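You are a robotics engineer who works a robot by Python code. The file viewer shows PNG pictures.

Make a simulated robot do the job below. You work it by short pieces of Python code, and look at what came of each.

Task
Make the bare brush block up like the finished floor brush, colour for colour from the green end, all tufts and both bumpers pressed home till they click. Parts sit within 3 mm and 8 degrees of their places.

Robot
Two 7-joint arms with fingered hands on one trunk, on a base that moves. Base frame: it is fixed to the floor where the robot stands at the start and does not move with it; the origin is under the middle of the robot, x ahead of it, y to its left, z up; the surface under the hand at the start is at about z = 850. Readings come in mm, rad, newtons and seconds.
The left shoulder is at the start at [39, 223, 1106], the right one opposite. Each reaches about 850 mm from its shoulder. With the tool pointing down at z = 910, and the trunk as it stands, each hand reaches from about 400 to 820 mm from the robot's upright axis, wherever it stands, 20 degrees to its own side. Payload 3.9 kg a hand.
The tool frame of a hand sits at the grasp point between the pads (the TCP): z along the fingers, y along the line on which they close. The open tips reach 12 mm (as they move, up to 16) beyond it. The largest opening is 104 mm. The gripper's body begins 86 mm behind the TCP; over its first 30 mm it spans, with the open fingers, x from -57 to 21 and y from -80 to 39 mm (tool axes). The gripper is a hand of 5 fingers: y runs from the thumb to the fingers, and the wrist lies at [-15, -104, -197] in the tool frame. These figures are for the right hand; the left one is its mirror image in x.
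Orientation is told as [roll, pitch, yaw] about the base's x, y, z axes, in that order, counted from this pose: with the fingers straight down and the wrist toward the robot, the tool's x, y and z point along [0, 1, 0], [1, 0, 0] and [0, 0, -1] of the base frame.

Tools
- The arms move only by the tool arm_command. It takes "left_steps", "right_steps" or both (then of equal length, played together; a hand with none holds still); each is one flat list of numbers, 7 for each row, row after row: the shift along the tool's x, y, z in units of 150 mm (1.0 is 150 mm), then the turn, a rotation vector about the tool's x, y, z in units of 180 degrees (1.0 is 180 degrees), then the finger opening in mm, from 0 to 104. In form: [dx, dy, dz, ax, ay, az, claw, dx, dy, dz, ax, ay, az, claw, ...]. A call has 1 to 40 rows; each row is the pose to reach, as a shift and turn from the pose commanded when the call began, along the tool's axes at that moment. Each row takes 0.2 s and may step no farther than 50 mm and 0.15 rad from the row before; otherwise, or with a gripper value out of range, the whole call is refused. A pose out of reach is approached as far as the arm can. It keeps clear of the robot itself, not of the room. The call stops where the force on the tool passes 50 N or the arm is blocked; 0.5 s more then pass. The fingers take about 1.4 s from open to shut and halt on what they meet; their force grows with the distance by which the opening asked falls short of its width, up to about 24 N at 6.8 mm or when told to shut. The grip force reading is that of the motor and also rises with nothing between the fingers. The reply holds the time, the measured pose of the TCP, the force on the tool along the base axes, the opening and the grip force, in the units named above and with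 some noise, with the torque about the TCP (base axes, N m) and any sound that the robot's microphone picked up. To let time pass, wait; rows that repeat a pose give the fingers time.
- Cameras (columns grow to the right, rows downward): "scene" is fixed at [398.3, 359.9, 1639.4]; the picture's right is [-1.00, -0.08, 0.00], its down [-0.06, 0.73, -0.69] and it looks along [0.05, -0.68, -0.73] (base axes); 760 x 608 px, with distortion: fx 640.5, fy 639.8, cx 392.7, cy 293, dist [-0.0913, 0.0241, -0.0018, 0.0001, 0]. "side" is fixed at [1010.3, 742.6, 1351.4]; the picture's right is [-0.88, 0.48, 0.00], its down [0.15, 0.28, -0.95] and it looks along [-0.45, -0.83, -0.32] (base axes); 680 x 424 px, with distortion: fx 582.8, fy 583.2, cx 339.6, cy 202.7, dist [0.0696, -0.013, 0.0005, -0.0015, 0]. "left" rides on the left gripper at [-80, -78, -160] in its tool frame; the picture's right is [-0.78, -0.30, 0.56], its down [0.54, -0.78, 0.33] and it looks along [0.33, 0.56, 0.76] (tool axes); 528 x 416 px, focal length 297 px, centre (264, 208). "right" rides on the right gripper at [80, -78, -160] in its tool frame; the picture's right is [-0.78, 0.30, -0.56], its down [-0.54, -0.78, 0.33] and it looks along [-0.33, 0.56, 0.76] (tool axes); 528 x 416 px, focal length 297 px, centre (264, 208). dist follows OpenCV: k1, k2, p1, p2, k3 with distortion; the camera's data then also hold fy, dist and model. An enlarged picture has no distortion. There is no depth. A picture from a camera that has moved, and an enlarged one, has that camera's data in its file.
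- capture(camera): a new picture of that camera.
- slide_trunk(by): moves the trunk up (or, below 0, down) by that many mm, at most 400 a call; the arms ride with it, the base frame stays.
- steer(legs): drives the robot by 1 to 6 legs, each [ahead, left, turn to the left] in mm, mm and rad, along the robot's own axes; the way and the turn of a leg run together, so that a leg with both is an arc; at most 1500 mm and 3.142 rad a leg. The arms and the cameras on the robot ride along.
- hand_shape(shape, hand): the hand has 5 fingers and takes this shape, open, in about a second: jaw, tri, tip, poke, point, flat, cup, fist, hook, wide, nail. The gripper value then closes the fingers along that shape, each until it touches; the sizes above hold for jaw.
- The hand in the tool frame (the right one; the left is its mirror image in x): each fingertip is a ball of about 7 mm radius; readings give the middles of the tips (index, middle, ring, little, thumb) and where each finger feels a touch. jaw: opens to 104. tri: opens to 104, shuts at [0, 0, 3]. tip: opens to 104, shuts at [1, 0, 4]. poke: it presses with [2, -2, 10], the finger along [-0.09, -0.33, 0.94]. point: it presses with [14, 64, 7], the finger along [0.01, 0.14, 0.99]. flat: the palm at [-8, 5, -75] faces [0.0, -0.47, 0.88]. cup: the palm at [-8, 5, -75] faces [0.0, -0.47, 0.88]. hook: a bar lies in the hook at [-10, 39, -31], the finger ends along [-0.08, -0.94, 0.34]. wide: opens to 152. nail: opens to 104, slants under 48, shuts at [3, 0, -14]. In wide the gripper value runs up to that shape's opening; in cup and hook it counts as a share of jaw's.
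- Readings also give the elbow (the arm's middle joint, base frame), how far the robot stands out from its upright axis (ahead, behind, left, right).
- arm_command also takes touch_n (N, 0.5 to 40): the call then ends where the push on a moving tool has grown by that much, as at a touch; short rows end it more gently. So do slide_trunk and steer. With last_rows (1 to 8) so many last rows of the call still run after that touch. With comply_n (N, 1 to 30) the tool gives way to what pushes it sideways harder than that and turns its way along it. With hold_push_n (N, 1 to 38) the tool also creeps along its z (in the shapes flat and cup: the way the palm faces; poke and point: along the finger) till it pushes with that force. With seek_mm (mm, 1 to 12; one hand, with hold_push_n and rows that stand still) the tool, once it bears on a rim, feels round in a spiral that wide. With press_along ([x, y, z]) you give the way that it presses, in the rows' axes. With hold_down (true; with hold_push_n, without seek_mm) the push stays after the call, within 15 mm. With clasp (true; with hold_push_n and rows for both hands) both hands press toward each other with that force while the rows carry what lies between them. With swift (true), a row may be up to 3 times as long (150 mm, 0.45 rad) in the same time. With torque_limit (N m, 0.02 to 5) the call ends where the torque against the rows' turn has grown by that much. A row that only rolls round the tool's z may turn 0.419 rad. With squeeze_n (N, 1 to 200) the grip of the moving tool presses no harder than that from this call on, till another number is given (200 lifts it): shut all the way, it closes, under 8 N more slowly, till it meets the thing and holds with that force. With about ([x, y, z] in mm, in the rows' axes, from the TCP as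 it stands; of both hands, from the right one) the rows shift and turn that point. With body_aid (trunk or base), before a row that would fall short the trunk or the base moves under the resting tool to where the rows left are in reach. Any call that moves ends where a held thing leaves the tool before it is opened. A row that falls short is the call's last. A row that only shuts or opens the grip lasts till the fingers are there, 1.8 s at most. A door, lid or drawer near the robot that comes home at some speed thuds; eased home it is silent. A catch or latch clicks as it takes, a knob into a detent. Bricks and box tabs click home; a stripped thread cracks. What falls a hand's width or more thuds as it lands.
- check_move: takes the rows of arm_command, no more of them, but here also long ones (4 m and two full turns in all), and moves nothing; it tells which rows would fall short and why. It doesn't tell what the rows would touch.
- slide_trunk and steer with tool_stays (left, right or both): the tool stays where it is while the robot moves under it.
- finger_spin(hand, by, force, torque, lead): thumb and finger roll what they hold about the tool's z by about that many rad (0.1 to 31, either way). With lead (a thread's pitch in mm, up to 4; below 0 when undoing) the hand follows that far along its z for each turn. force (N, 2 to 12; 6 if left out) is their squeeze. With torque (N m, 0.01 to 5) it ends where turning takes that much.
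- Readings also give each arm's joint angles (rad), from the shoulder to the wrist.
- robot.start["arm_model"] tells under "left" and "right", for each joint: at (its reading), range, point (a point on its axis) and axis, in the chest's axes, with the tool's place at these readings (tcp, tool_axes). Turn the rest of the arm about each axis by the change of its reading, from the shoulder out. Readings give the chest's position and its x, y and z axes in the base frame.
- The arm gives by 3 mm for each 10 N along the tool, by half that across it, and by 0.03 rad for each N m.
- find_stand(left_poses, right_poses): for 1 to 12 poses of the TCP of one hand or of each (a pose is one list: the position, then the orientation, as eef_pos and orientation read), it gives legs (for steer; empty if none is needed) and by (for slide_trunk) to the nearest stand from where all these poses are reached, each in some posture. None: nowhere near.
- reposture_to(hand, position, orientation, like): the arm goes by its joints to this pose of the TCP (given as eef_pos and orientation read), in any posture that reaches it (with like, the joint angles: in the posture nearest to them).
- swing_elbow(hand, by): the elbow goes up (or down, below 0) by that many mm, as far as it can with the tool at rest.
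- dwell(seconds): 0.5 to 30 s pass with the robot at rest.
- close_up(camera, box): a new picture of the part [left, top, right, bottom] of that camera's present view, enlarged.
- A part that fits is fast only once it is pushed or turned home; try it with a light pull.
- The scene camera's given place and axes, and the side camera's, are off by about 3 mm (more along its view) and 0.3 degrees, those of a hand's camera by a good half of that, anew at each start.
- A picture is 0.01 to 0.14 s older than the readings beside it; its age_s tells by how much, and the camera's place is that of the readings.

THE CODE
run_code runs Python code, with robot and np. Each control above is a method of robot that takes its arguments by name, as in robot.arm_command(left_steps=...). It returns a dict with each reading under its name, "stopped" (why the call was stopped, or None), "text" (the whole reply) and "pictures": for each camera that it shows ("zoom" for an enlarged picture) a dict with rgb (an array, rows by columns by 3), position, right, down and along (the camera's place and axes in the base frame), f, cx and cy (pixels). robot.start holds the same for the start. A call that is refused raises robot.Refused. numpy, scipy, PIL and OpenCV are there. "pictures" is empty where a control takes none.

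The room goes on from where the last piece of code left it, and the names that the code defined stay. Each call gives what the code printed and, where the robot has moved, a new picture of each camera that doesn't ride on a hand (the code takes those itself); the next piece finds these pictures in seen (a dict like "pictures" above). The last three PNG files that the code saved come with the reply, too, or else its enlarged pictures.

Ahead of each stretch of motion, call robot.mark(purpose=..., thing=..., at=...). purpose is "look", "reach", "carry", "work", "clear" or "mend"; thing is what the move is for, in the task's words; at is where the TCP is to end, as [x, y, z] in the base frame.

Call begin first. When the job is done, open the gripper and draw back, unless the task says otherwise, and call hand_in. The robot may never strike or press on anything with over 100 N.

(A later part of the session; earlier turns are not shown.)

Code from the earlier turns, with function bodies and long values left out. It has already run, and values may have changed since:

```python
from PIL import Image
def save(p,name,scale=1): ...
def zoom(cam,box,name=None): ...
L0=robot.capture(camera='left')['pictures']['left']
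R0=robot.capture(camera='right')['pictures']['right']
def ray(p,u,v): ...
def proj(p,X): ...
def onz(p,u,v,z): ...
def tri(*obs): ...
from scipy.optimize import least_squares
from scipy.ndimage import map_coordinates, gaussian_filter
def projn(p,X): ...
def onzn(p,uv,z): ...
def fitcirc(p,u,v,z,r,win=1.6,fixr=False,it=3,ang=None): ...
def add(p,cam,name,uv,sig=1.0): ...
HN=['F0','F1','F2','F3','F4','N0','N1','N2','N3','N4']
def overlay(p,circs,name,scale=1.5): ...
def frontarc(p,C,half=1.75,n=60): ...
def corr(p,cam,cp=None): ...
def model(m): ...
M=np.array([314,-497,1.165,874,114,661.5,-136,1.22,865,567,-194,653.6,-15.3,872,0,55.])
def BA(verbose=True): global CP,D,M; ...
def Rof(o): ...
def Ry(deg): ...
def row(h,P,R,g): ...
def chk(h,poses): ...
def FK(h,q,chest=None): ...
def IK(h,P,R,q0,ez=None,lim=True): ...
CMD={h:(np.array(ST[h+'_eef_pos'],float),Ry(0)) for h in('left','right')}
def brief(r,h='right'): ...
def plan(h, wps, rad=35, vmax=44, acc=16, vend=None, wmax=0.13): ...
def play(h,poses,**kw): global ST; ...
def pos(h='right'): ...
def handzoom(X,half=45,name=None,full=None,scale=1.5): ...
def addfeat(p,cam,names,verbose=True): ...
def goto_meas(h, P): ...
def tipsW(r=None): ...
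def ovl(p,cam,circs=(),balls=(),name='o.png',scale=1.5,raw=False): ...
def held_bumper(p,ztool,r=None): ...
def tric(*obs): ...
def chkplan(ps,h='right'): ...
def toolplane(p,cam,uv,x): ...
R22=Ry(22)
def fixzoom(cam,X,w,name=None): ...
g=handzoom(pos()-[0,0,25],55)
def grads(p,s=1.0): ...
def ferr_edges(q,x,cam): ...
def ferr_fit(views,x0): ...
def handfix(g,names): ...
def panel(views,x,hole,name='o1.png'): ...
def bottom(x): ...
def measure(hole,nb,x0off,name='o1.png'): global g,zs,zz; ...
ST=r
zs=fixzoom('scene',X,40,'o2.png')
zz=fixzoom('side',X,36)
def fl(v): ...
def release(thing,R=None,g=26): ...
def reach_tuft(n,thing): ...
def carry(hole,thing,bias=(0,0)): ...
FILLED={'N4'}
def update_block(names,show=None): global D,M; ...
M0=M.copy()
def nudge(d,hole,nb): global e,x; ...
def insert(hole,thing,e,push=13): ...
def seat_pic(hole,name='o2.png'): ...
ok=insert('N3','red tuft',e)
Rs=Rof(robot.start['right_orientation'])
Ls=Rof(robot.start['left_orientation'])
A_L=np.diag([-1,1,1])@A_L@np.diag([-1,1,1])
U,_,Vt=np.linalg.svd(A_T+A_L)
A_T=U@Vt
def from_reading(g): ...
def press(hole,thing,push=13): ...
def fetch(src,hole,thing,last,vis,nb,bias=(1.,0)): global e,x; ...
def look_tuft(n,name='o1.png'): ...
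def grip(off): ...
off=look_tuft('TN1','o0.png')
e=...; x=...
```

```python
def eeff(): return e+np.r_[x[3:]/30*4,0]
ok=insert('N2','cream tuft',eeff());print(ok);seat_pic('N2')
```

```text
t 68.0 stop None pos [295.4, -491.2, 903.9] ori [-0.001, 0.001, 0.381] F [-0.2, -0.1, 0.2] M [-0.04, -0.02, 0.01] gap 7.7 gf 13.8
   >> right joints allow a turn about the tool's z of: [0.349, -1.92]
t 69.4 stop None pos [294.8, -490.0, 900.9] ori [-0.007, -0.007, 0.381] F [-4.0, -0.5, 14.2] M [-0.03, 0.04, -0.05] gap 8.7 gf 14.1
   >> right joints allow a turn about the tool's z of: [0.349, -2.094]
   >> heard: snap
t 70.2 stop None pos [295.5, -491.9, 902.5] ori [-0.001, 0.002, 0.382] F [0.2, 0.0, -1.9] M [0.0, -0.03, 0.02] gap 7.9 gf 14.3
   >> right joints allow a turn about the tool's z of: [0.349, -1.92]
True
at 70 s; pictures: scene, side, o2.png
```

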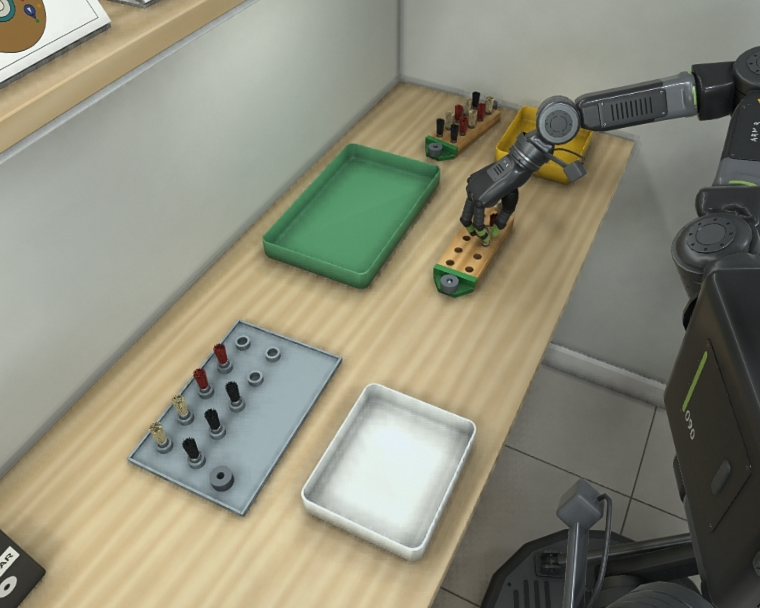

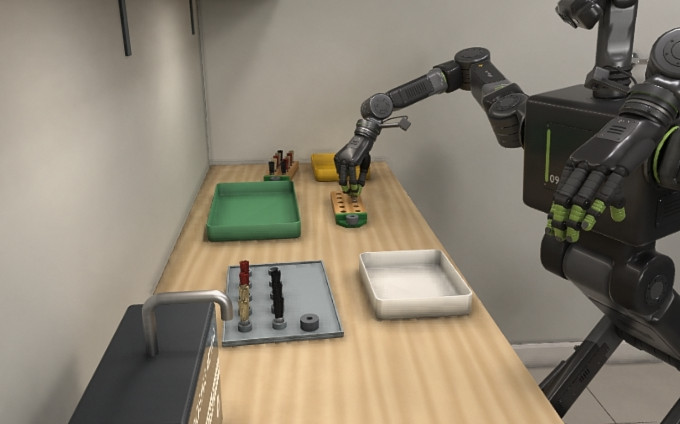

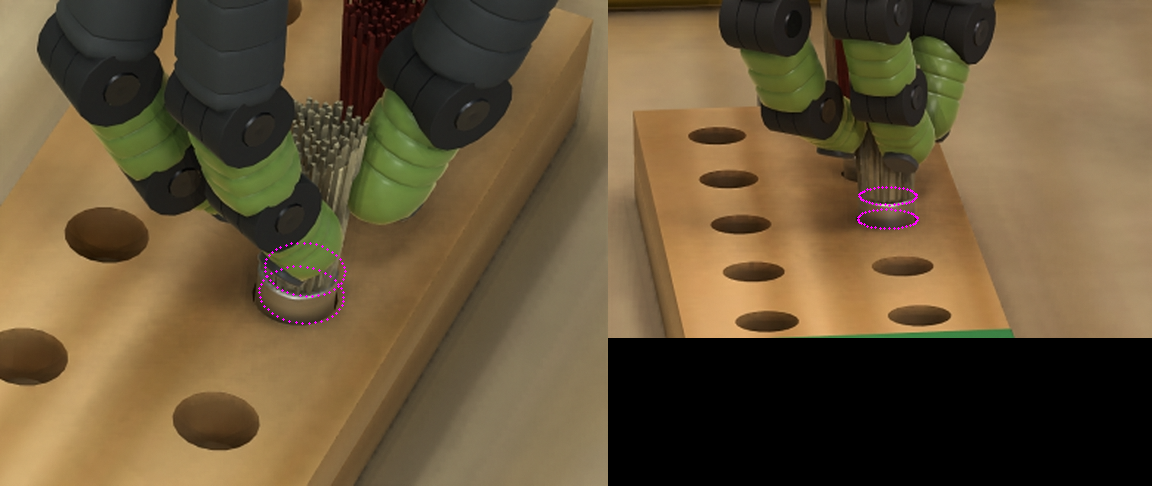

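```python
def press(hole,thing,push=13):
    cm=CMD['right'][0].copy()
    robot.mark(purpose='work',thing=thing+', press home and try with a light pull',at=fl(cm-[0,0,2.5]))
    r=play('right',[(cm,R22,0)]*6,hold_push_n=push)
    CMD['right']=(np.array([cm[0],cm[1],r['right_eef_pos'][2]-r['right_force'][2]/2.0]),R22)
    if 'snap' not in r['text']: return False
    up=min(r['right_force'][2]/1.7+1.0,8.7);c0=CMD['right'][0].copy()
    r=play('right',[(c0+[0,0,up*.6],R22,0)]+[(c0+[0,0,up],R22,0)]*2)
    CMD['right']=(np.array([cm[0],cm[1],r['right_eef_pos'][2]+.5-min(r['right_force'][2],0)*.5]),R22)
    FILLED.add(hole);return True
def fetch(src,hole,thing,last,vis,nb,bias=(1.,0)):
    global x,e
    release(last)
    update_block(vis)
    if not reach_tuft(src,thing): return False
    off=look_tuft(src,'o0.png')
    if off is None or not grip(off) or not carry(hole,thing,bias): return False
    update_block(vis)
    x,e=measure(hole,nb,np.array([.5,-.5,-22.2,.5,.5]));return True
CMD['right'][0][2]+=.9
print(fetch('TF1','N1','red tuft','cream tuft',['N0','F0','F1','F2','F3','F4','P0'],['N0']))
```

```text
t 71.8 stop None pos [296.9, -491.3, 904.1] ori [-0.001, 0.002, 0.38] F [-0.2, -0.4, -0.3] M [-0.04, -0.04, 0.03] gap 26.9 gf 0.0
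   >> right joints allow a turn about the tool's z of: [0.349, -1.92]
block moved [ 0.58  0.49 -0.69] [('N0', 'sc'), ('F0', 'sc'), ('F1', 'sc'), ('F2', 'sc'), ('P0', 'sc'), ('N0', 'si'), ('F0', 'si'), ('F1', 'si'), ('F2', 'si'), ('F3', 'si'), ('F4', 'si')] rms 0.15 total [0.24 0.42] -0.27063104547750194
18 every row is in reach
t 76.7 stop None pos [695.9, -200.8, 899.6] ori [-0.002, 0.003, 0.38] F [0.6, -0.4, -0.1] M [0.0, -0.02, 0.03] gap 29.7 gf 0.1
   >> right joints allow a turn about the tool's z of: [1.571, -0.698]
[ 695.94 -202.52  898.  ] [325.1, -352.7, 1022.2]
socket in tool: camera [-0.2  -0.17 33.04] 2 reading [-1.61  0.09 33.04]
t 78.4 stop None pos [695.8, -202.4, 898.4] ori [-0.001, 0.003, 0.38] F [0.1, 0.2, 0.3] M [0.01, 0.01, 0.06] gap 11.8 gf 10.0
   >> right joints allow a turn about the tool's z of: [1.571, -0.698]
[[9.7, 13.5, 4.1], [-9.2, 13.3, 2.5], [-25.4, -7.8, -56.7], [-36.7, -8.4, -63.8], [0.1, -11.4, 2.0]]
17 every row is in reach
t 82.9 stop None pos [311.5, -458.6, 918.0] ori [-0.001, 0.002, 0.38] F [-0.2, -0.1, 0.4] M [-0.01, 0.01, 0.0] gap 10.4 gf 9.5
   >> right joints allow a turn about the tool's z of: [0.349, -1.92]
[ 311.31 -459.49  919.  ] [-68.5, -520.0, 1196.7]
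block moved [0.02 0.   0.03] [('N0', 'sc'), ('F0', 'sc'), ('F1', 'sc'), ('F4', 'sc'), ('P0', 'sc'), ('N0', 'si'), ('F0', 'si'), ('F1', 'si'), ('F2', 'si'), ('F3', 'si'), ('F4', 'si')] rms 0.18 total [0.26 0.42] -0.2550582680822849
hand cam shift [[0.0, -0.89, 0.0]]
fit -5.21 in hand [  0.48   0.29 -22.08] bottom-hole [-0.43  0.32  3.46] tilt [3.73 1.55]
True
at 83 s; pictures: scene, side, o0.png, o1.png
```

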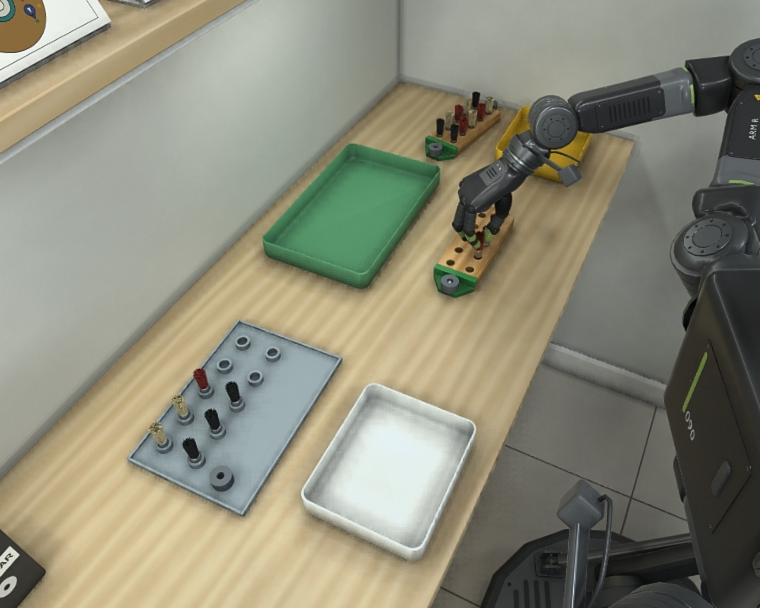

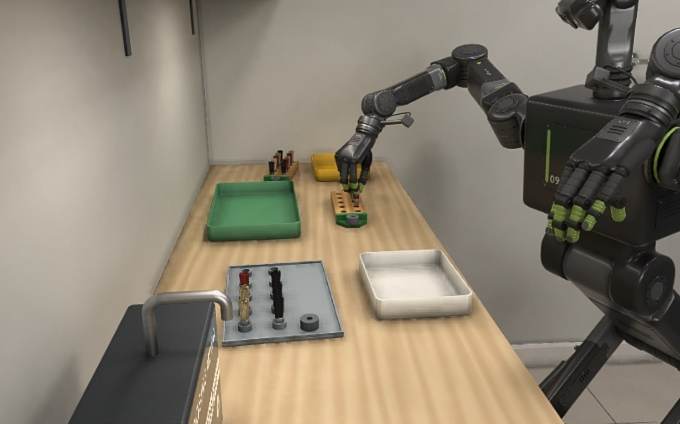

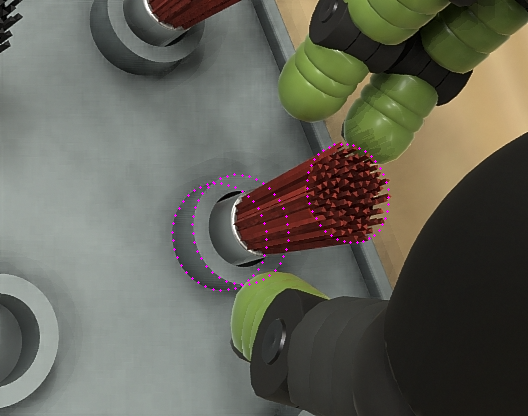

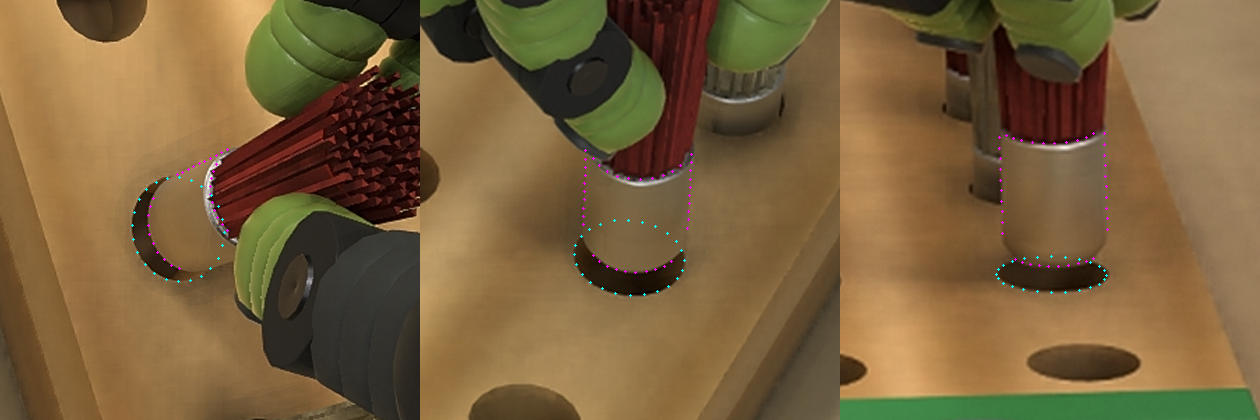

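```python
ok=insert('N1','red tuft',eeff());print(ok);seat_pic('N1')
```

```text
t 84.4 stop None pos [312.4, -458.9, 905.1] ori [-0.001, 0.002, 0.38] F [-0.8, -0.1, -0.4] M [0.01, 0.0, 0.0] gap 10.4 gf 9.6
   >> right joints allow a turn about the tool's z of: [0.175, -2.094]
t 85.8 stop None pos [311.2, -458.3, 901.7] ori [-0.006, -0.003, 0.379] F [-4.3, -0.3, 13.9] M [-0.02, 0.06, 0.01] gap 11.0 gf 13.8
   >> right joints allow a turn about the tool's z of: [0.175, -2.094]
   >> heard: snap
t 86.6 stop None pos [312.2, -459.1, 902.4] ori [-0.003, -0.001, 0.381] F [-1.4, -0.4, -2.3] M [0.0, -0.02, 0.0] gap 10.4 gf 10.2
   >> right joints allow a turn about the tool's z of: [0.175, -2.094]
True
at 87 s; pictures: scene, side, o2.png
```

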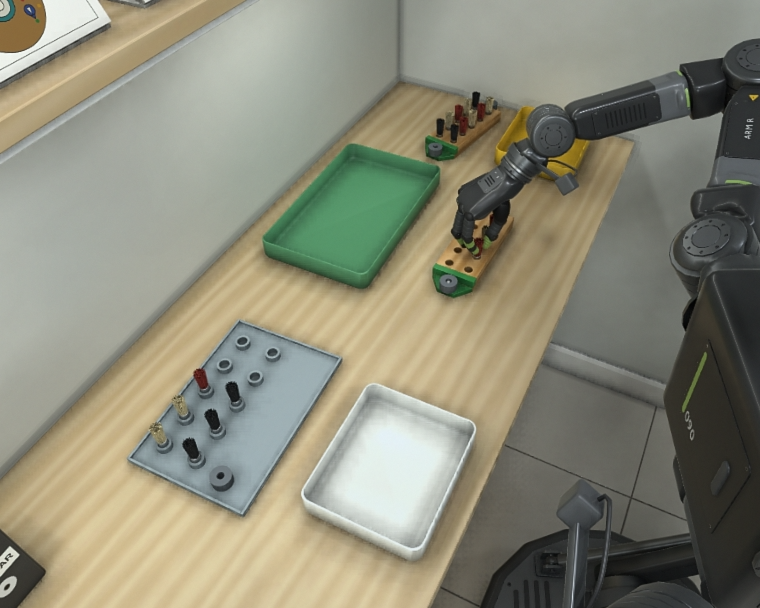

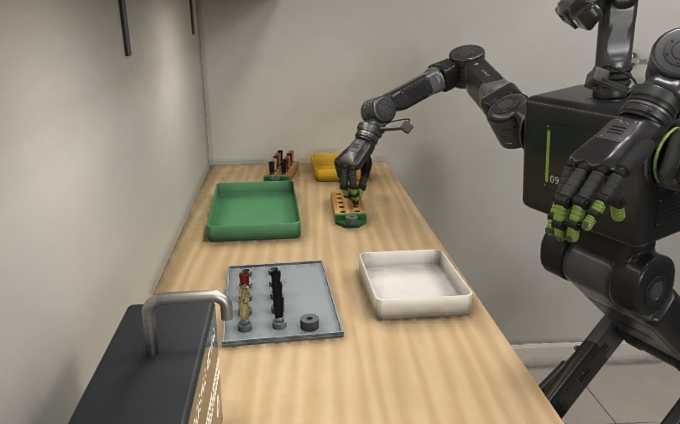

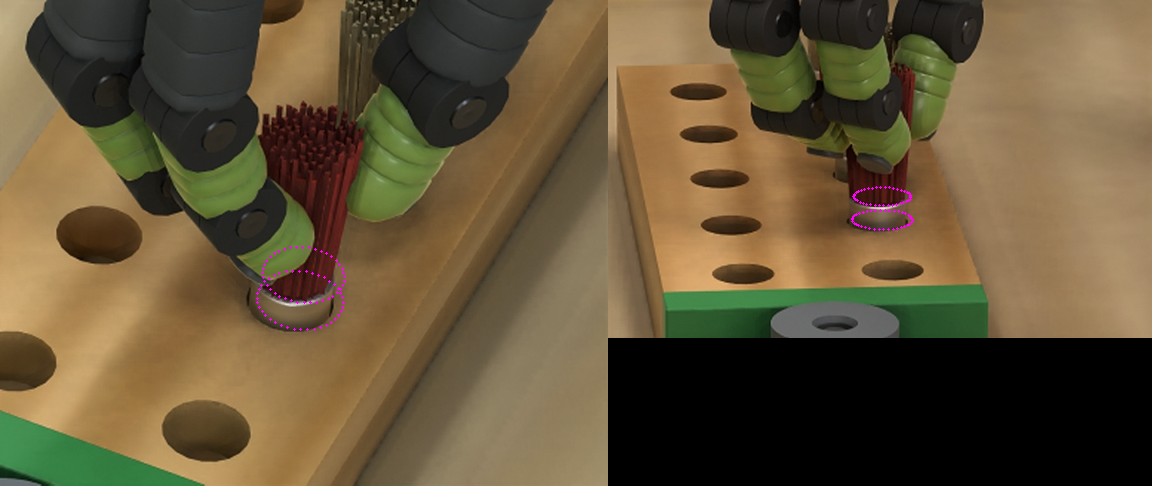

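```python
def update_block(names,show=None):
    global M,D
    a=zoom('scene',[420,197,530,302]);b=zoom('side',[318,178,388,232]);tot=np.zeros(3)
    for win in(3.8,1.8):
        obs=[]
        for p,cam in((a,'scene'),(b,'side')):
            q=corr(p,cam)
            for n in names:
                C,rr=(D[n],7.4) if n!='P0' else (D[n]+[0,0,2.45],15)
                if n=='P0' and cam=='side': continue
                c,r_,e=fitcirc(q,*projn(q,C)[0],C[2],rr,win=win if cam=='scene' else win*.6)
                if e<.2 and abs(r_-rr)<.2: obs.append((q,n,c,cam))
        if not obs: print('no block features');return
        def res(z):
            m=M.copy();m[:3]+=z*[1,1,.01];Dm=model(m)
            return np.r_[np.concatenate([projn(q,Dm[n]+([0,0,2.45] if n=='P0' else 0))[0]-c for q,n,c,_ in obs]),z*.05]
        o=least_squares(res,np.zeros(3),loss='soft_l1',f_scale=.5)
        M[:3]+=o.x*[1,1,.01];D=model(M);tot+=o.x
    print('block moved',tot,[n+c[:2] for _,n,_,c in obs],'rms',round(o.fun.std(),2),'total',M[:2]-M0[:2],round(np.degrees(M[2]-M0[2]),2))
    if show: ovl(a,'scene',[(D[n],7.4) for n in HN]+[(D['P0']+[0,0,2.45],15)],[],show,scale=1)
def insert(hole,thing,e,push=13):
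    c0=CMD['right'][0].copy();dxy=np.array([-e[0],-e[1],0]);h=e[2];st=-np.r_[np.clip(x[3:],-2.5,2.5),0]*.55
    zs_=[(max(h-1.8,.6),0),(h+.8,0),(h+4,.2),(h+7.5,.7),(h+9.5,1)]
    ps=[(c0+dxy+st*a-[0,0,z],R22,0) for z,a in zs_]
    r=play('right',ps,touch_n=3)
    if r['stopped']: return False
    cm=ps[-1][0].copy();CMD['right']=(cm,R22)
    return press(hole,thing,push)
print(fetch('TN2','N0','black tuft','red tuft',['N0','F0','F1','F2','F3','F4','P0'],['F0'],bias=(.7,0)))
```

```text
t 88.2 stop None pos [311.8, -458.5, 902.4] ori [-0.003, -0.001, 0.381] F [0.7, -0.3, 0.0] M [0.0, 0.03, 0.0] gap 25.8 gf 0.1
   >> right joints allow a turn about the tool's z of: [0.175, -2.094]
block moved [ 1.41  0.78 -0.93] ['N0sc', 'F0sc', 'F1sc', 'F3sc', 'P0sc', 'N0si', 'F0si', 'F1si', 'F2si', 'F3si', 'F4si'] rms 0.15 total [1.67 1.2 ] -0.79
18 every row is in reach
t 92.9 stop None pos [661.1, -135.6, 896.9] ori [-0.005, 0.001, 0.381] F [-0.2, -0.1, 0.8] M [0.03, 0.01, 0.01] gap 27.2 gf 0.0
   >> right joints allow a turn about the tool's z of: [1.745, -1.047]
[ 661.38 -136.73  898.  ] [323.9, -346.9, 1006.3]
socket in tool: camera [ 0.18 -0.72 30.34] 2 reading [-1.15  0.54 30.34]
t 94.5 stop None pos [661.4, -135.4, 897.8] ori [-0.005, 0.001, 0.381] F [0.7, 0.2, 0.6] M [0.0, 0.0, -0.02] gap 8.6 gf 10.3
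   >> right joints allow a turn about the tool's z of: [1.745, -1.047]
[[9.5, 7.9, 3.2], [-8.6, 12.9, 2.4], [-24.6, -7.4, -57.8], [-36.0, -8.4, -64.0], [-0.2, -11.0, 1.8]]
17 every row is in reach
t 99.4 stop None pos [327.7, -424.5, 920.1] ori [-0.003, -0.001, 0.381] F [0.5, -0.7, -0.7] M [-0.03, 0.01, 0.02] gap 7.2 gf 13.9
   >> right joints allow a turn about the tool's z of: [0.175, -2.094]
[ 327.5  -425.83  919.  ] [-48.1, -522.9, 1202.8]
block moved [-0.   -0.01  0.01] ['N0sc', 'F0sc', 'F3sc', 'P0sc', 'N0si', 'F0si', 'F1si', 'F2si', 'F3si', 'F4si'] rms 0.18 total [1.66 1.19] -0.79
hand cam shift []
fit -4.08 in hand [  1.37  -3.16 -22.99] bottom-hole [ 1.07 -2.85  4.63] tilt [0.9  2.12]
True
at 99 s; pictures: scene, side, o0.png, o1.png
```

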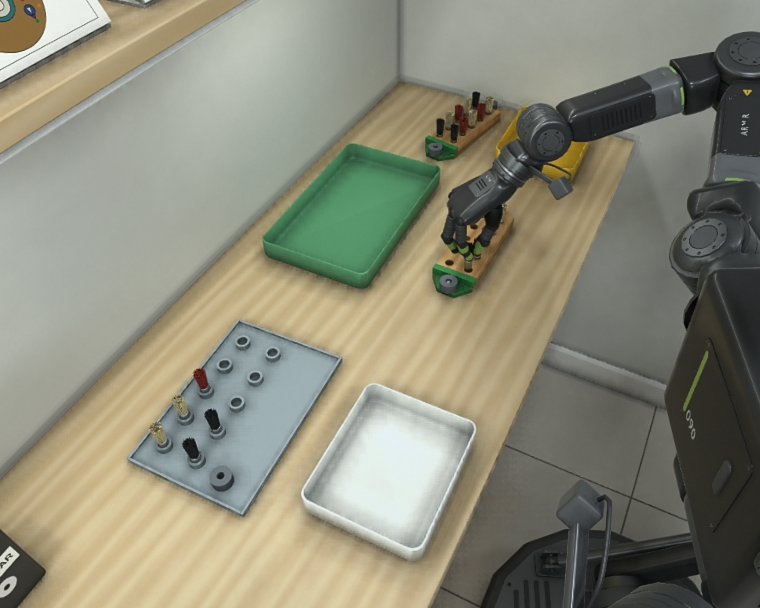

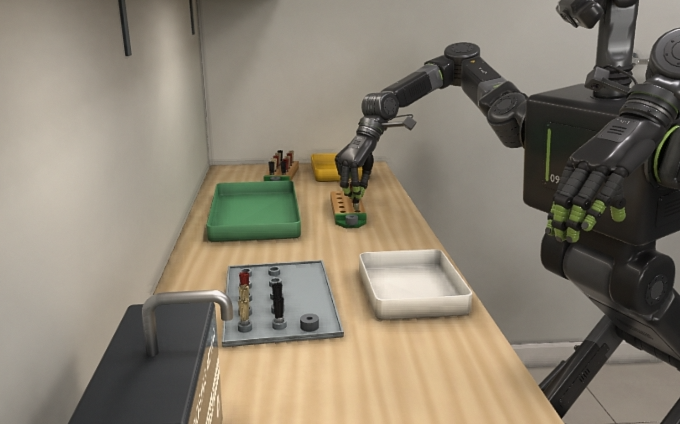

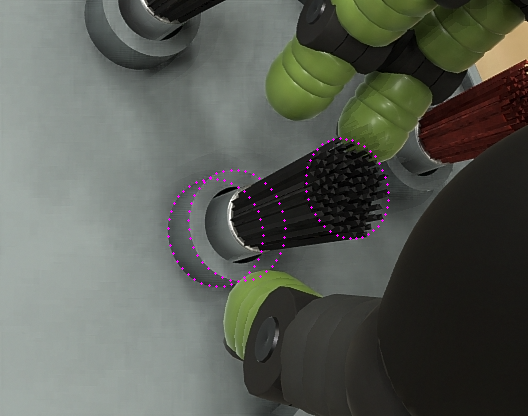

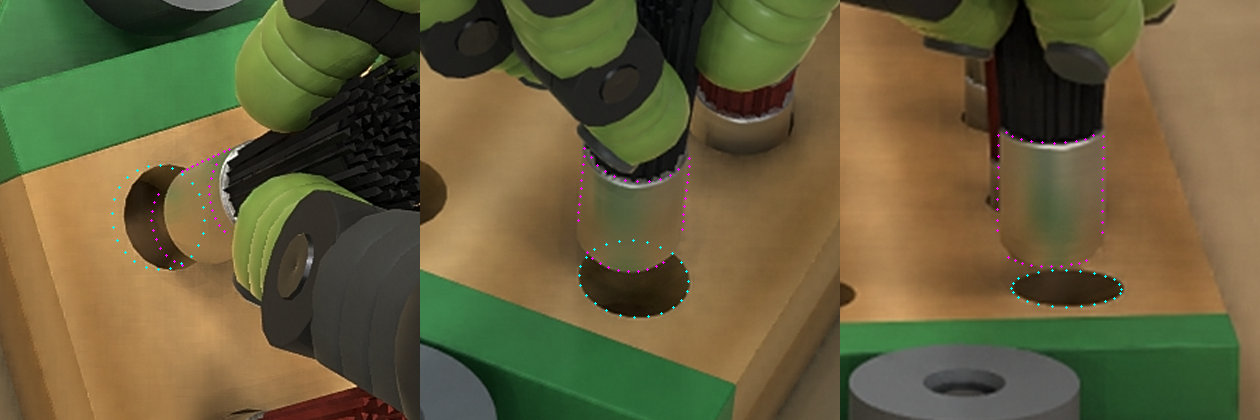

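```python
def handfix(g,names,hole=None):
    q=corr(from_reading(g),'right');ds=[]
    for n in list(names)+([hole] if hole else []):
        uv=projn(q,D[n])[0]
        if not(35<uv[0]<528-35 and 35<uv[1]<416-35): continue
        ang=None
        if n==hole:
            ang=np.arctan2(*(q['position']-D[n])[1::-1])+np.linspace(-1.15,1.15,50)
            if ds: continue
        c,r_,e_=fitcirc(q,*uv,D[n][2],7.4,win=2.0,fixr=True,ang=ang)
        d=onzn(q,c,D[n][2])[0]-D[n]
        if e_<.4 and np.linalg.norm(d)<3.5: ds.append(d)
    print('hand cam shift',np.round(ds,2).tolist())
    if ds: q['position']=q['position']-np.median(ds,0)
    return q
def measure(hole,nb,x0off,name='o1.png'):
    global g,zs,zz
    X=D[hole]+[0,0,22]
    g=handzoom(pos()-[0,0,25],55);zs=fixzoom('scene',X,40);zz=fixzoom('side',X,36)
    views=[(handfix(g,nb,hole),'right'),(corr(zs,'scene'),'scene'),(corr(zz,'side'),'side')]
    x,f=ferr_fit(views,np.r_[pos()+x0off[:3],x0off[3:]])
    e=bottom(x)-D[hole]
    print('fit',round(f,2),'in hand',x[:3]-pos(),'bottom-hole',e,'tilt',np.degrees(x[3:]/30))
    panel(views,x,D[hole],name);return x,e
x,e=measure('N0',[],np.r_[x[:3]-pos(),x[3:]])
```

```text
hand cam shift []
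fit -4.43 in hand [  1.29  -2.83 -22.9 ] bottom-hole [ 1.11 -2.75  4.72] tilt [0.47 2.83]
at 99 s; pictures: o1.png
```

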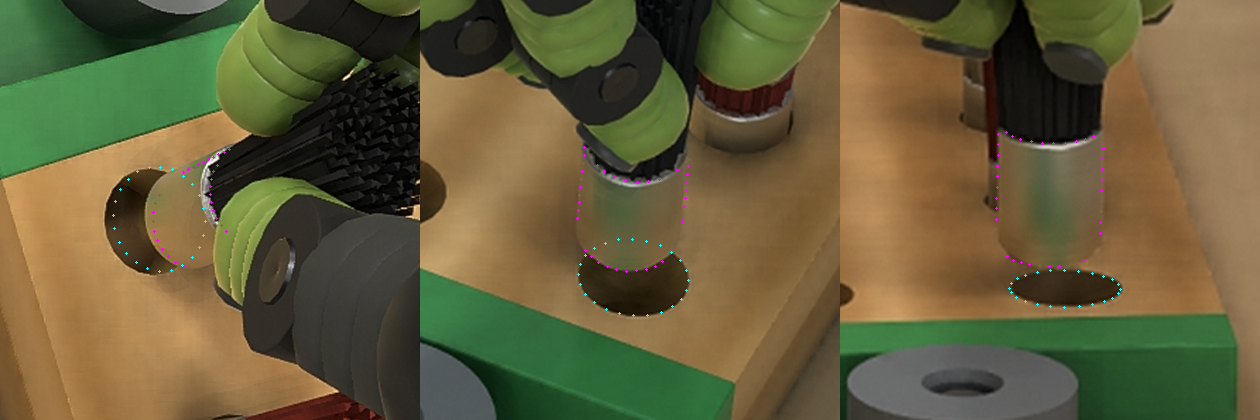

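```python
q=corr(from_reading(g),'right');ang=np.arctan2(*(q['position']-D['N0'])[1::-1])+np.linspace(-1.15,1.15,50)
for w in (2,3):
    c,r_,e_=fitcirc(q,*projn(q,D['N0'])[0],D['N0'][2],7.4,win=w,fixr=True,ang=ang,it=5);print(onzn(q,c,D['N0'][2])[0]-D['N0'],e_)
ok=insert('N0','black tuft',eeff());print(ok);seat_pic('N0')
```

```text
[-7.33  2.84  0.  ] 2.487839465984271
[-7.17  3.41  0.  ] 3.2461245918509367
t 100.8 stop None pos [326.3, -420.8, 906.4] ori [-0.003, -0.001, 0.381] F [0.1, -0.9, -0.2] M [0.0, 0.01, 0.03] gap 7.2 gf 9.2
   >> right joints allow a turn about the tool's z of: [0.175, -3.142]
t 102.2 stop None pos [325.8, -423.4, 900.7] ori [-0.007, -0.005, 0.378] F [-1.7, -1.1, 11.4] M [-0.04, 0.01, -0.05] gap 8.1 gf 13.6
   >> right joints allow a turn about the tool's z of: [0.0, -3.142]
   >> heard: snap
t 103.3 stop None pos [327.6, -424.3, 902.7] ori [0.001, -0.001, 0.381] F [0.4, -0.7, 0.1] M [0.02, -0.03, -0.04] gap 6.0 gf 10.6
   >> right joints allow a turn about the tool's z of: [0.175, -3.142]
True
at 103 s; pictures: scene, side, o2.png
```

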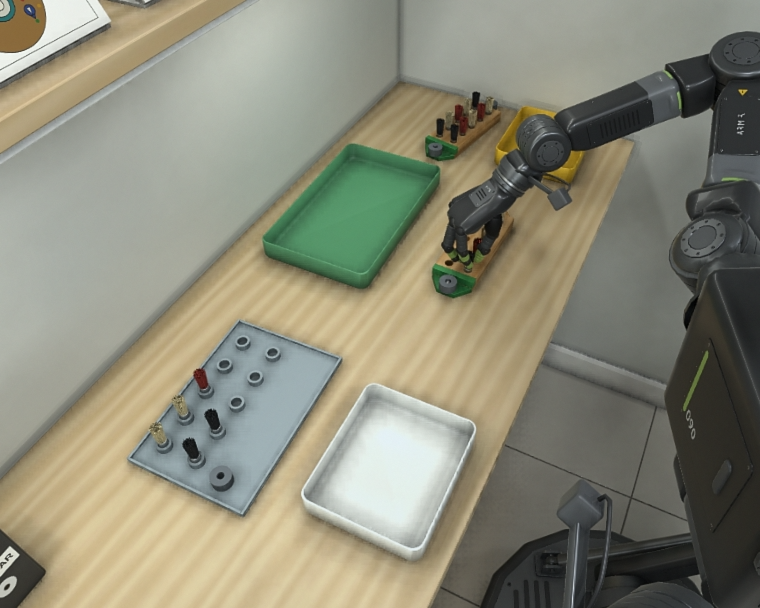

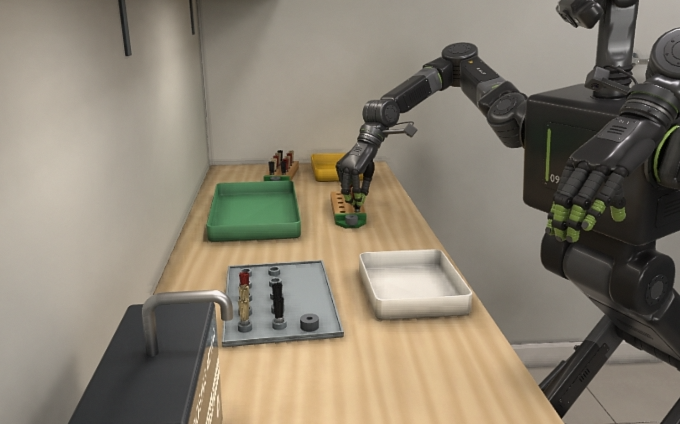

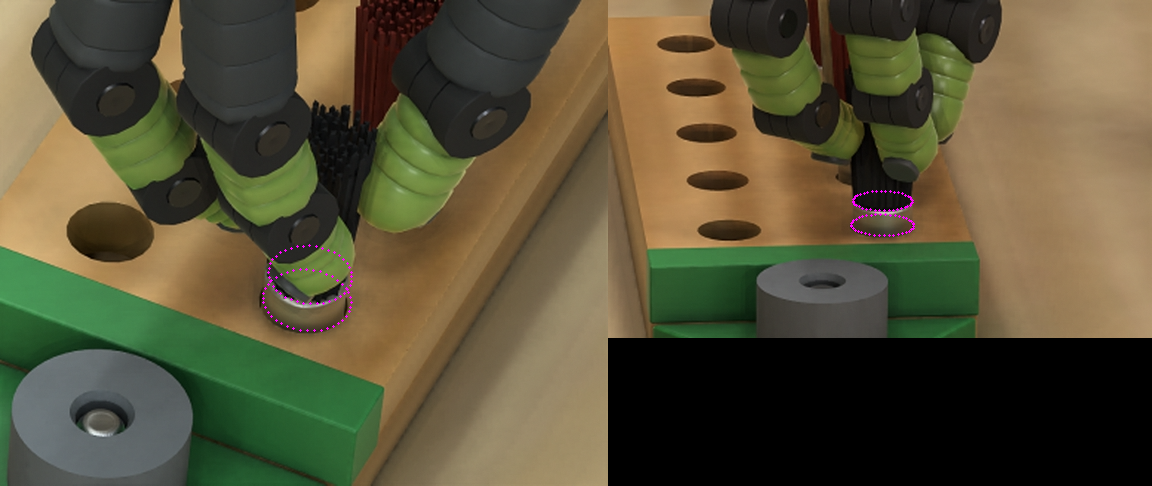

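```python
def fitcirc(p,u,v,z,r,win=1.6,fixr=False,it=3,ang=None):
    img=gaussian_filter(p['rgb'].astype(float),(0.8,0.8,0))
    C=onzn(p,[u,v],z)[0]
    th=np.linspace(0,2*np.pi,90,endpoint=False) if ang is None else ang
    for k in range(it):
        P=projn(p,C+r*np.stack([np.cos(th),np.sin(th),0*th],1))
        T=projn(p,C+r*np.stack([np.cos(th+.01),np.sin(th+.01),0*th],1))-P
        N=np.stack([T[:,1],-T[:,0]],1);N/=np.linalg.norm(N,axis=1)[:,None]
        w=max(win*p['f']/((C-p['position'])@p['along'])*(1 if k==0 else .6),2)
        s=np.linspace(-w,w,41)
        Q=P[:,None]+s[None,:,None]*N[:,None]
        val=np.stack([map_coordinates(img[...,c],[Q[...,1],Q[...,0]],order=3,mode='nearest') for c in range(3)],-1)
        j=np.linalg.norm(np.gradient(val,axis=1),axis=2).argmax(1);ok=(j>0)&(j<40)
        if ok.sum()<8: return projn(p,C)[0],r,9.
        E=Q[np.arange(len(th)),j][ok];W0=onzn(p,E,z)[:,:2]
        def res(x):
            c=C[:2]+x[:2];rr=r if fixr else r+x[2]
            W=W0-c;n=np.linalg.norm(W,axis=1)
            return np.sum((projn(p,np.c_[c+W/n[:,None]*rr,np.full(len(W),z)])-E)*N[ok],1)
        o=least_squares(res,np.zeros(3),loss='soft_l1',f_scale=1.0);o=least_squares(res,o.x,loss='cauchy',f_scale=0.5)
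        C=C+[o.x[0],o.x[1],0]
        if not fixr: r=r+o.x[2]
    return projn(p,C)[0],r,float(np.median(np.abs(o.fun)))
def release(thing,g=24):
    c0,Rr=CMD['right'];robot.mark(purpose='clear',thing=thing,at=fl([c0[0],c0[1],930]))
    return play('right',[(c0.copy(),Rr,g)])
def reach_tuft(n,thing):
    c0=CMD['right'][0].copy()
    T=D[n]-R22[:,1]*0.2+R22[:,0]*-.5;T[2]=897.5
    robot.mark(purpose='reach',thing=thing,at=fl(T))
    ps=plan('right',[([c0[0],c0[1],952],R22,24),([T[0],T[1],950],R22,29),(T,R22,29)],rad=[25,27])
    s=chkplan(ps);print(len(ps),s)
    if 'every row' not in s: return False
    r=play('right',ps);print(T,r['right_elbow'])
    return not r['stopped']
print(fetch('TN3','F4','black tuft','black tuft',['F0','F1','F2','F3','F4','P0'],['F3'],bias=(.5,.3)))
```

```text
t 104.9 stop None pos [326.4, -421.6, 901.4] ori [0.001, 0.0, 0.381] F [-0.1, 0.0, 0.2] M [-0.01, 0.01, 0.01] gap 23.9 gf 0.0
   >> right joints allow a turn about the tool's z of: [0.175, -3.142]
block moved [ 0.37  0.77 -0.35] ['F0sc', 'F2sc', 'P0sc', 'F0si', 'F1si', 'F2si', 'F3si', 'F4si'] rms 0.2 total [2.03 1.96] -0.99
18 every row is in reach
t 109.6 stop None pos [678.8, -89.7, 897.8] ori [-0.001, 0.0, 0.381] F [0.1, 1.3, 0.5] M [0.0, 0.01, -0.03] gap 28.4 gf 0.1
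   >> right joints allow a turn about the tool's z of: [1.571, -0.873]
[679.14 -90.02 897.5 ] [341.4, -301.4, 1008.1]
socket in tool: camera [-0.86 -0.97 31.24] 2 reading [ 0.08  0.39 31.24]
t 111.4 stop None pos [678.8, -89.8, 897.5] ori [-0.002, 0.0, 0.381] F [-0.2, 0.2, -0.6] M [0.01, 0.0, 0.02] gap 8.4 gf 9.7
   >> right joints allow a turn about the tool's z of: [1.571, -0.873]
[[9.0, 8.6, 4.0], [-8.5, 10.9, 3.7], [-24.8, -6.4, -56.3], [-35.2, -7.8, -62.9], [0.4, -12.9, 2.1]]
21 every row is in reach
t 116.6 stop None pos [301.7, -570.5, 919.4] ori [-0.001, -0.002, 0.381] F [0.0, 0.1, 0.4] M [0.02, 0.0, 0.04] gap 6.8 gf 13.7
   >> right joints allow a turn about the tool's z of: [0.873, -1.571]
[ 301.45 -570.88  919.  ] [-65.1, -524.4, 1190.7]
block moved [0.09 0.06 0.08] ['F0sc', 'F1sc', 'F2sc', 'F3sc', 'F4sc', 'P0sc', 'F0si', 'F1si', 'F2si', 'F3si', 'F4si'] rms 0.2 total [2.12 2.02] -0.94
hand cam shift [[-0.35, 0.14, 0.0]]
fit -5.29 in hand [  0.05  -0.3  -22.38] bottom-hole [-1.19  0.58  4.55] tilt [ 2.93 -1.99]
True
at 117 s; pictures: scene, side, o0.png, o1.png
```

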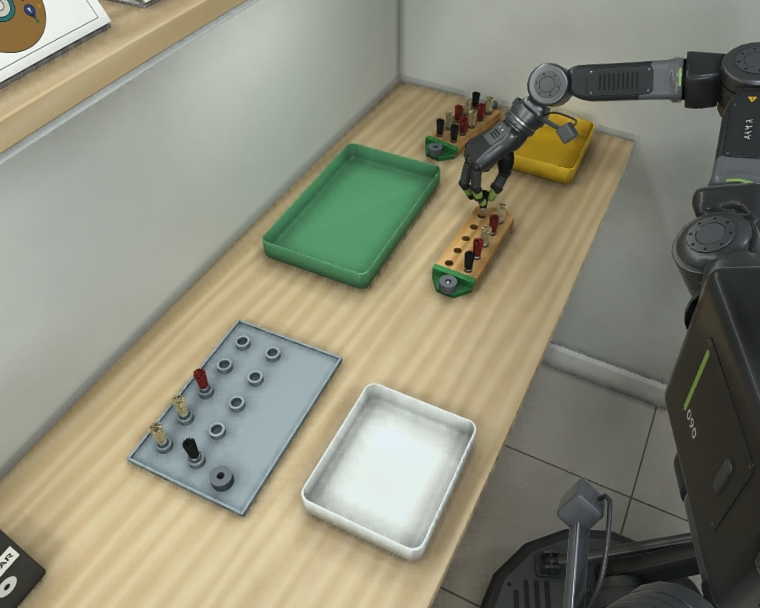

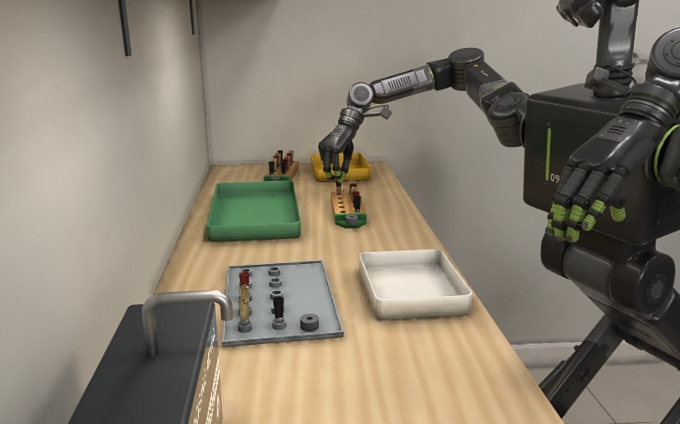

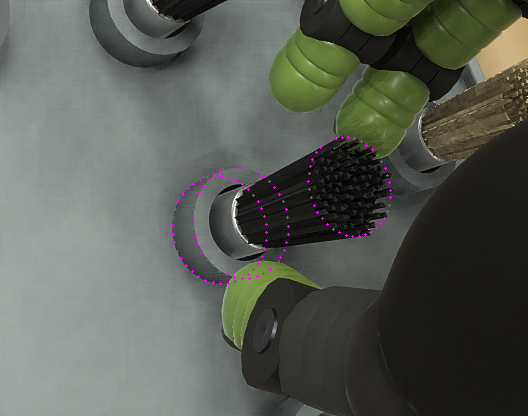

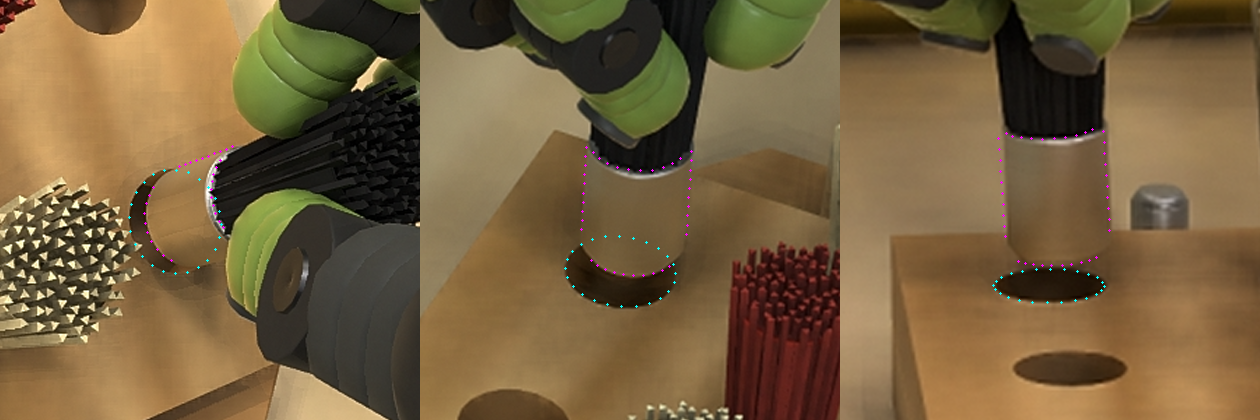

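```python
ok=insert('F4','black tuft',eeff());print(ok);seat_pic('F4')
```

```text
t 117.9 stop None pos [301.2, -570.7, 905.2] ori [-0.001, -0.002, 0.381] F [0.0, 0.0, 0.3] M [0.02, 0.01, 0.02] gap 7.4 gf 14.3
   >> right joints allow a turn about the tool's z of: [0.873, -1.571]
t 119.6 stop None pos [301.3, -569.4, 901.5] ori [-0.009, -0.007, 0.375] F [-0.2, -1.1, 12.1] M [-0.04, 0.0, -0.11] gap 8.9 gf 14.0
   >> right joints allow a turn about the tool's z of: [0.698, -1.745]
   >> heard: snap
t 120.4 stop None pos [301.2, -569.9, 902.8] ori [-0.003, -0.001, 0.38] F [-1.4, -0.4, 0.6] M [-0.03, -0.01, -0.07] gap 8.2 gf 14.1
   >> right joints allow a turn about the tool's z of: [0.698, -1.571]
True
at 120 s; pictures: scene, side, o2.png
```

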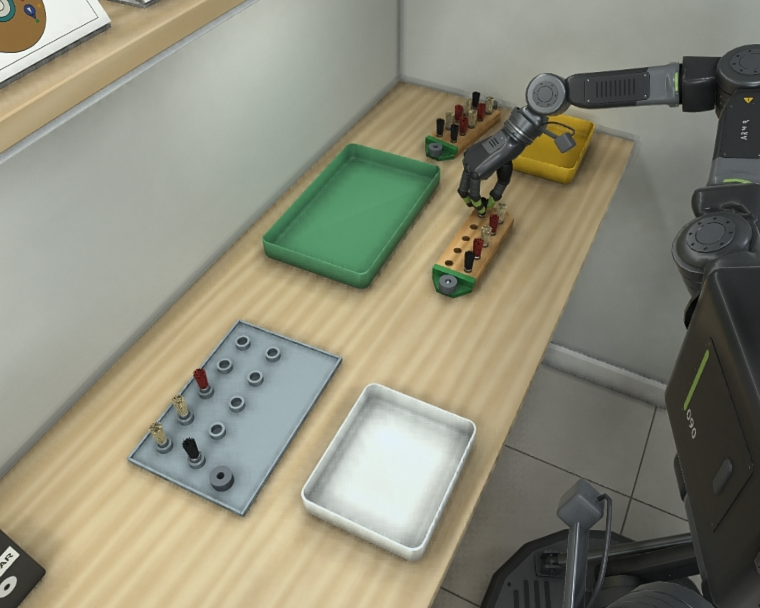

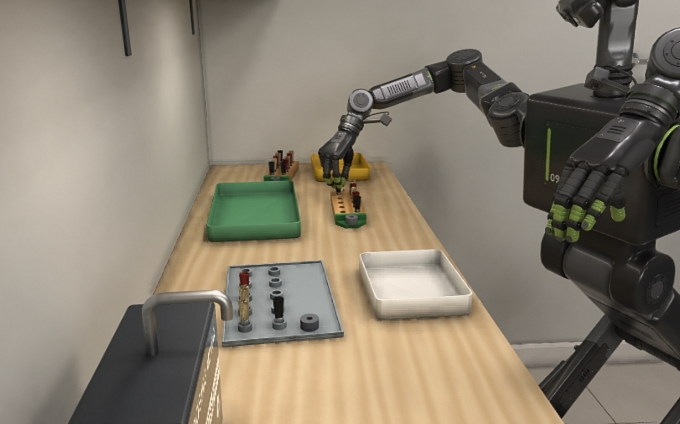

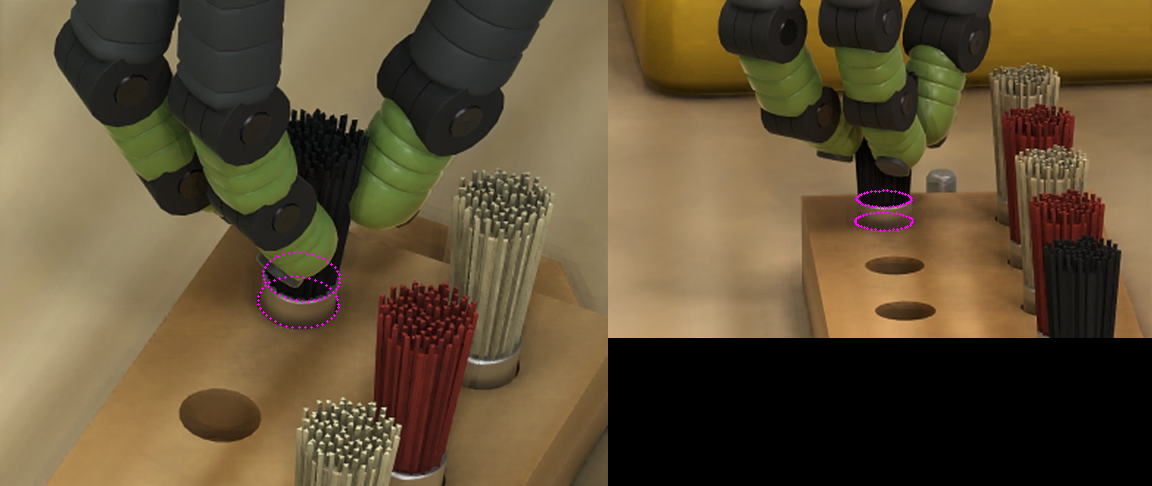

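```python
print(fetch('TF3','F3','cream tuft','black tuft',['F0','F1','F2','F3','P0'],['F2'],bias=(.7,.3)))
```

```text
t 122.0 stop None pos [301.6, -569.5, 902.8] ori [-0.001, 0.0, 0.381] F [-0.7, 0.3, 0.5] M [-0.01, -0.01, -0.01] gap 24.9 gf 0.1
   >> right joints allow a turn about the tool's z of: [0.698, -1.571]
block moved [ 0.08 -0.02  0.09] ['F0sc', 'F1sc', 'F2sc', 'F3sc', 'P0sc', 'F0si', 'F1si', 'F2si', 'F3si'] rms 0.19 total [2.2  1.99] -0.89
21 every row is in reach
t 127.4 stop None pos [730.6, -105.8, 898.1] ori [-0.002, 0.0, 0.381] F [-0.9, -0.2, 0.6] M [0.01, -0.02, -0.01] gap 29.8 gf 0.2
   >> right joints allow a turn about the tool's z of: [1.047, -0.349]
[ 730.8  -108.83  897.5 ] [356.2, -263.0, 1039.1]
socket in tool: camera [-0.56 -1.54 31.54] 2 reading [-2.38 -0.75 31.54]
t 129.1 stop None pos [729.9, -109.3, 897.0] ori [-0.002, 0.002, 0.381] F [0.6, 0.1, -0.4] M [0.0, 0.01, 0.03] gap 11.1 gf 9.8
   >> right joints allow a turn about the tool's z of: [1.047, -0.349]
[[8.4, 8.9, 3.8], [-8.4, 10.2, 3.3], [-24.2, -7.6, -58.5], [-35.6, -8.3, -64.4], [0.7, -13.3, 1.9]]
20 every row is in reach
t 134.4 stop None pos [316.3, -537.6, 920.1] ori [-0.001, -0.002, 0.381] F [-0.3, 0.5, 0.5] M [0.01, -0.03, -0.05] gap 8.5 gf 13.9
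   >> right joints allow a turn about the tool's z of: [0.524, -1.571]
[ 316.7  -538.03  919.  ] [-61.9, -525.3, 1190.6]
block moved [-0.  0. -0.] ['F0sc', 'F1sc', 'F2sc', 'F3sc', 'P0sc', 'F0si', 'F1si', 'F2si', 'F3si'] rms 0.2 total [2.2 2. ] -0.89
hand cam shift [[-0.28, 0.04, 0.0]]
fit -4.53 in hand [ -0.24  -0.33 -22.57] bottom-hole [-1.56 -0.74  5.06] tilt [2.22 2.43]
True
at 134 s; pictures: scene, side, o0.png, o1.png
```

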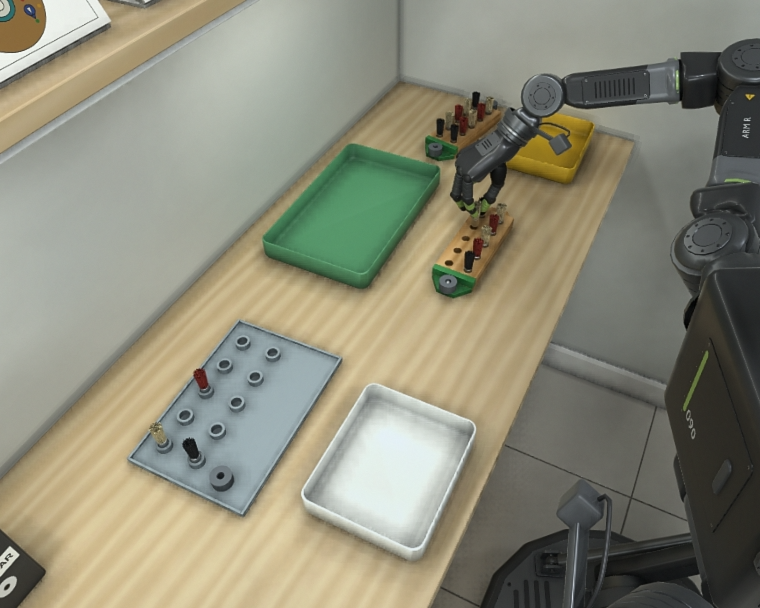

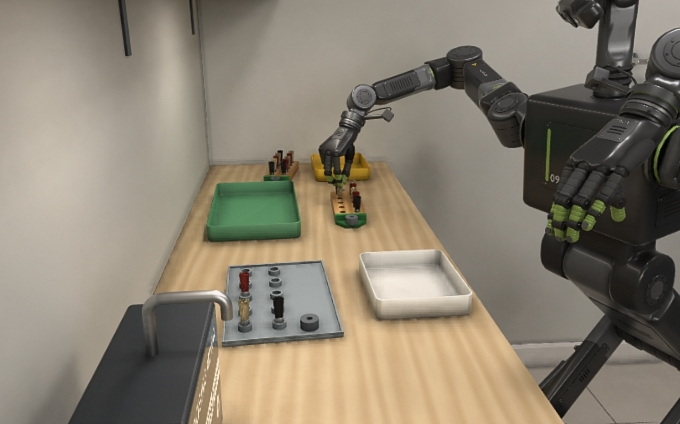

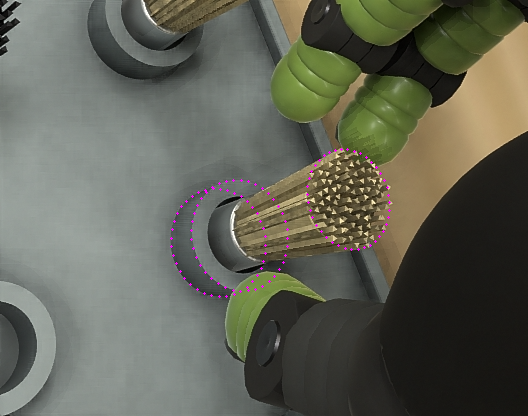

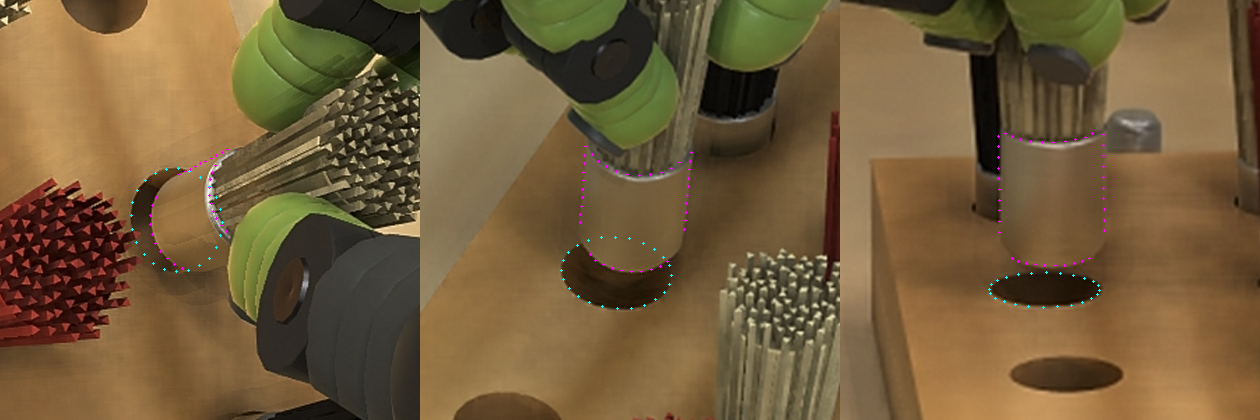

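```python
ok=insert('F3','cream tuft',eeff());print(ok);seat_pic('F3')
```

```text
t 135.8 stop None pos [317.0, -535.2, 904.9] ori [-0.001, 0.0, 0.381] F [0.3, -0.2, -0.7] M [0.01, 0.0, 0.01] gap 8.5 gf 14.1
   >> right joints allow a turn about the tool's z of: [0.524, -1.745]
t 137.3 stop None pos [318.1, -536.9, 902.8] ori [-0.006, -0.005, 0.379] F [-2.2, -1.3, 13.1] M [0.01, 0.05, 0.02] gap 8.9 gf 13.8
   >> right joints allow a turn about the tool's z of: [0.349, -1.745]
   >> heard: snap
t 138.1 stop None pos [318.0, -537.2, 902.8] ori [-0.002, 0.001, 0.38] F [-0.6, -0.8, -0.6] M [0.01, 0.01, 0.02] gap 8.8 gf 14.1
   >> right joints allow a turn about the tool's z of: [0.524, -1.745]
True
at 138 s; pictures: scene, side, o2.png
```

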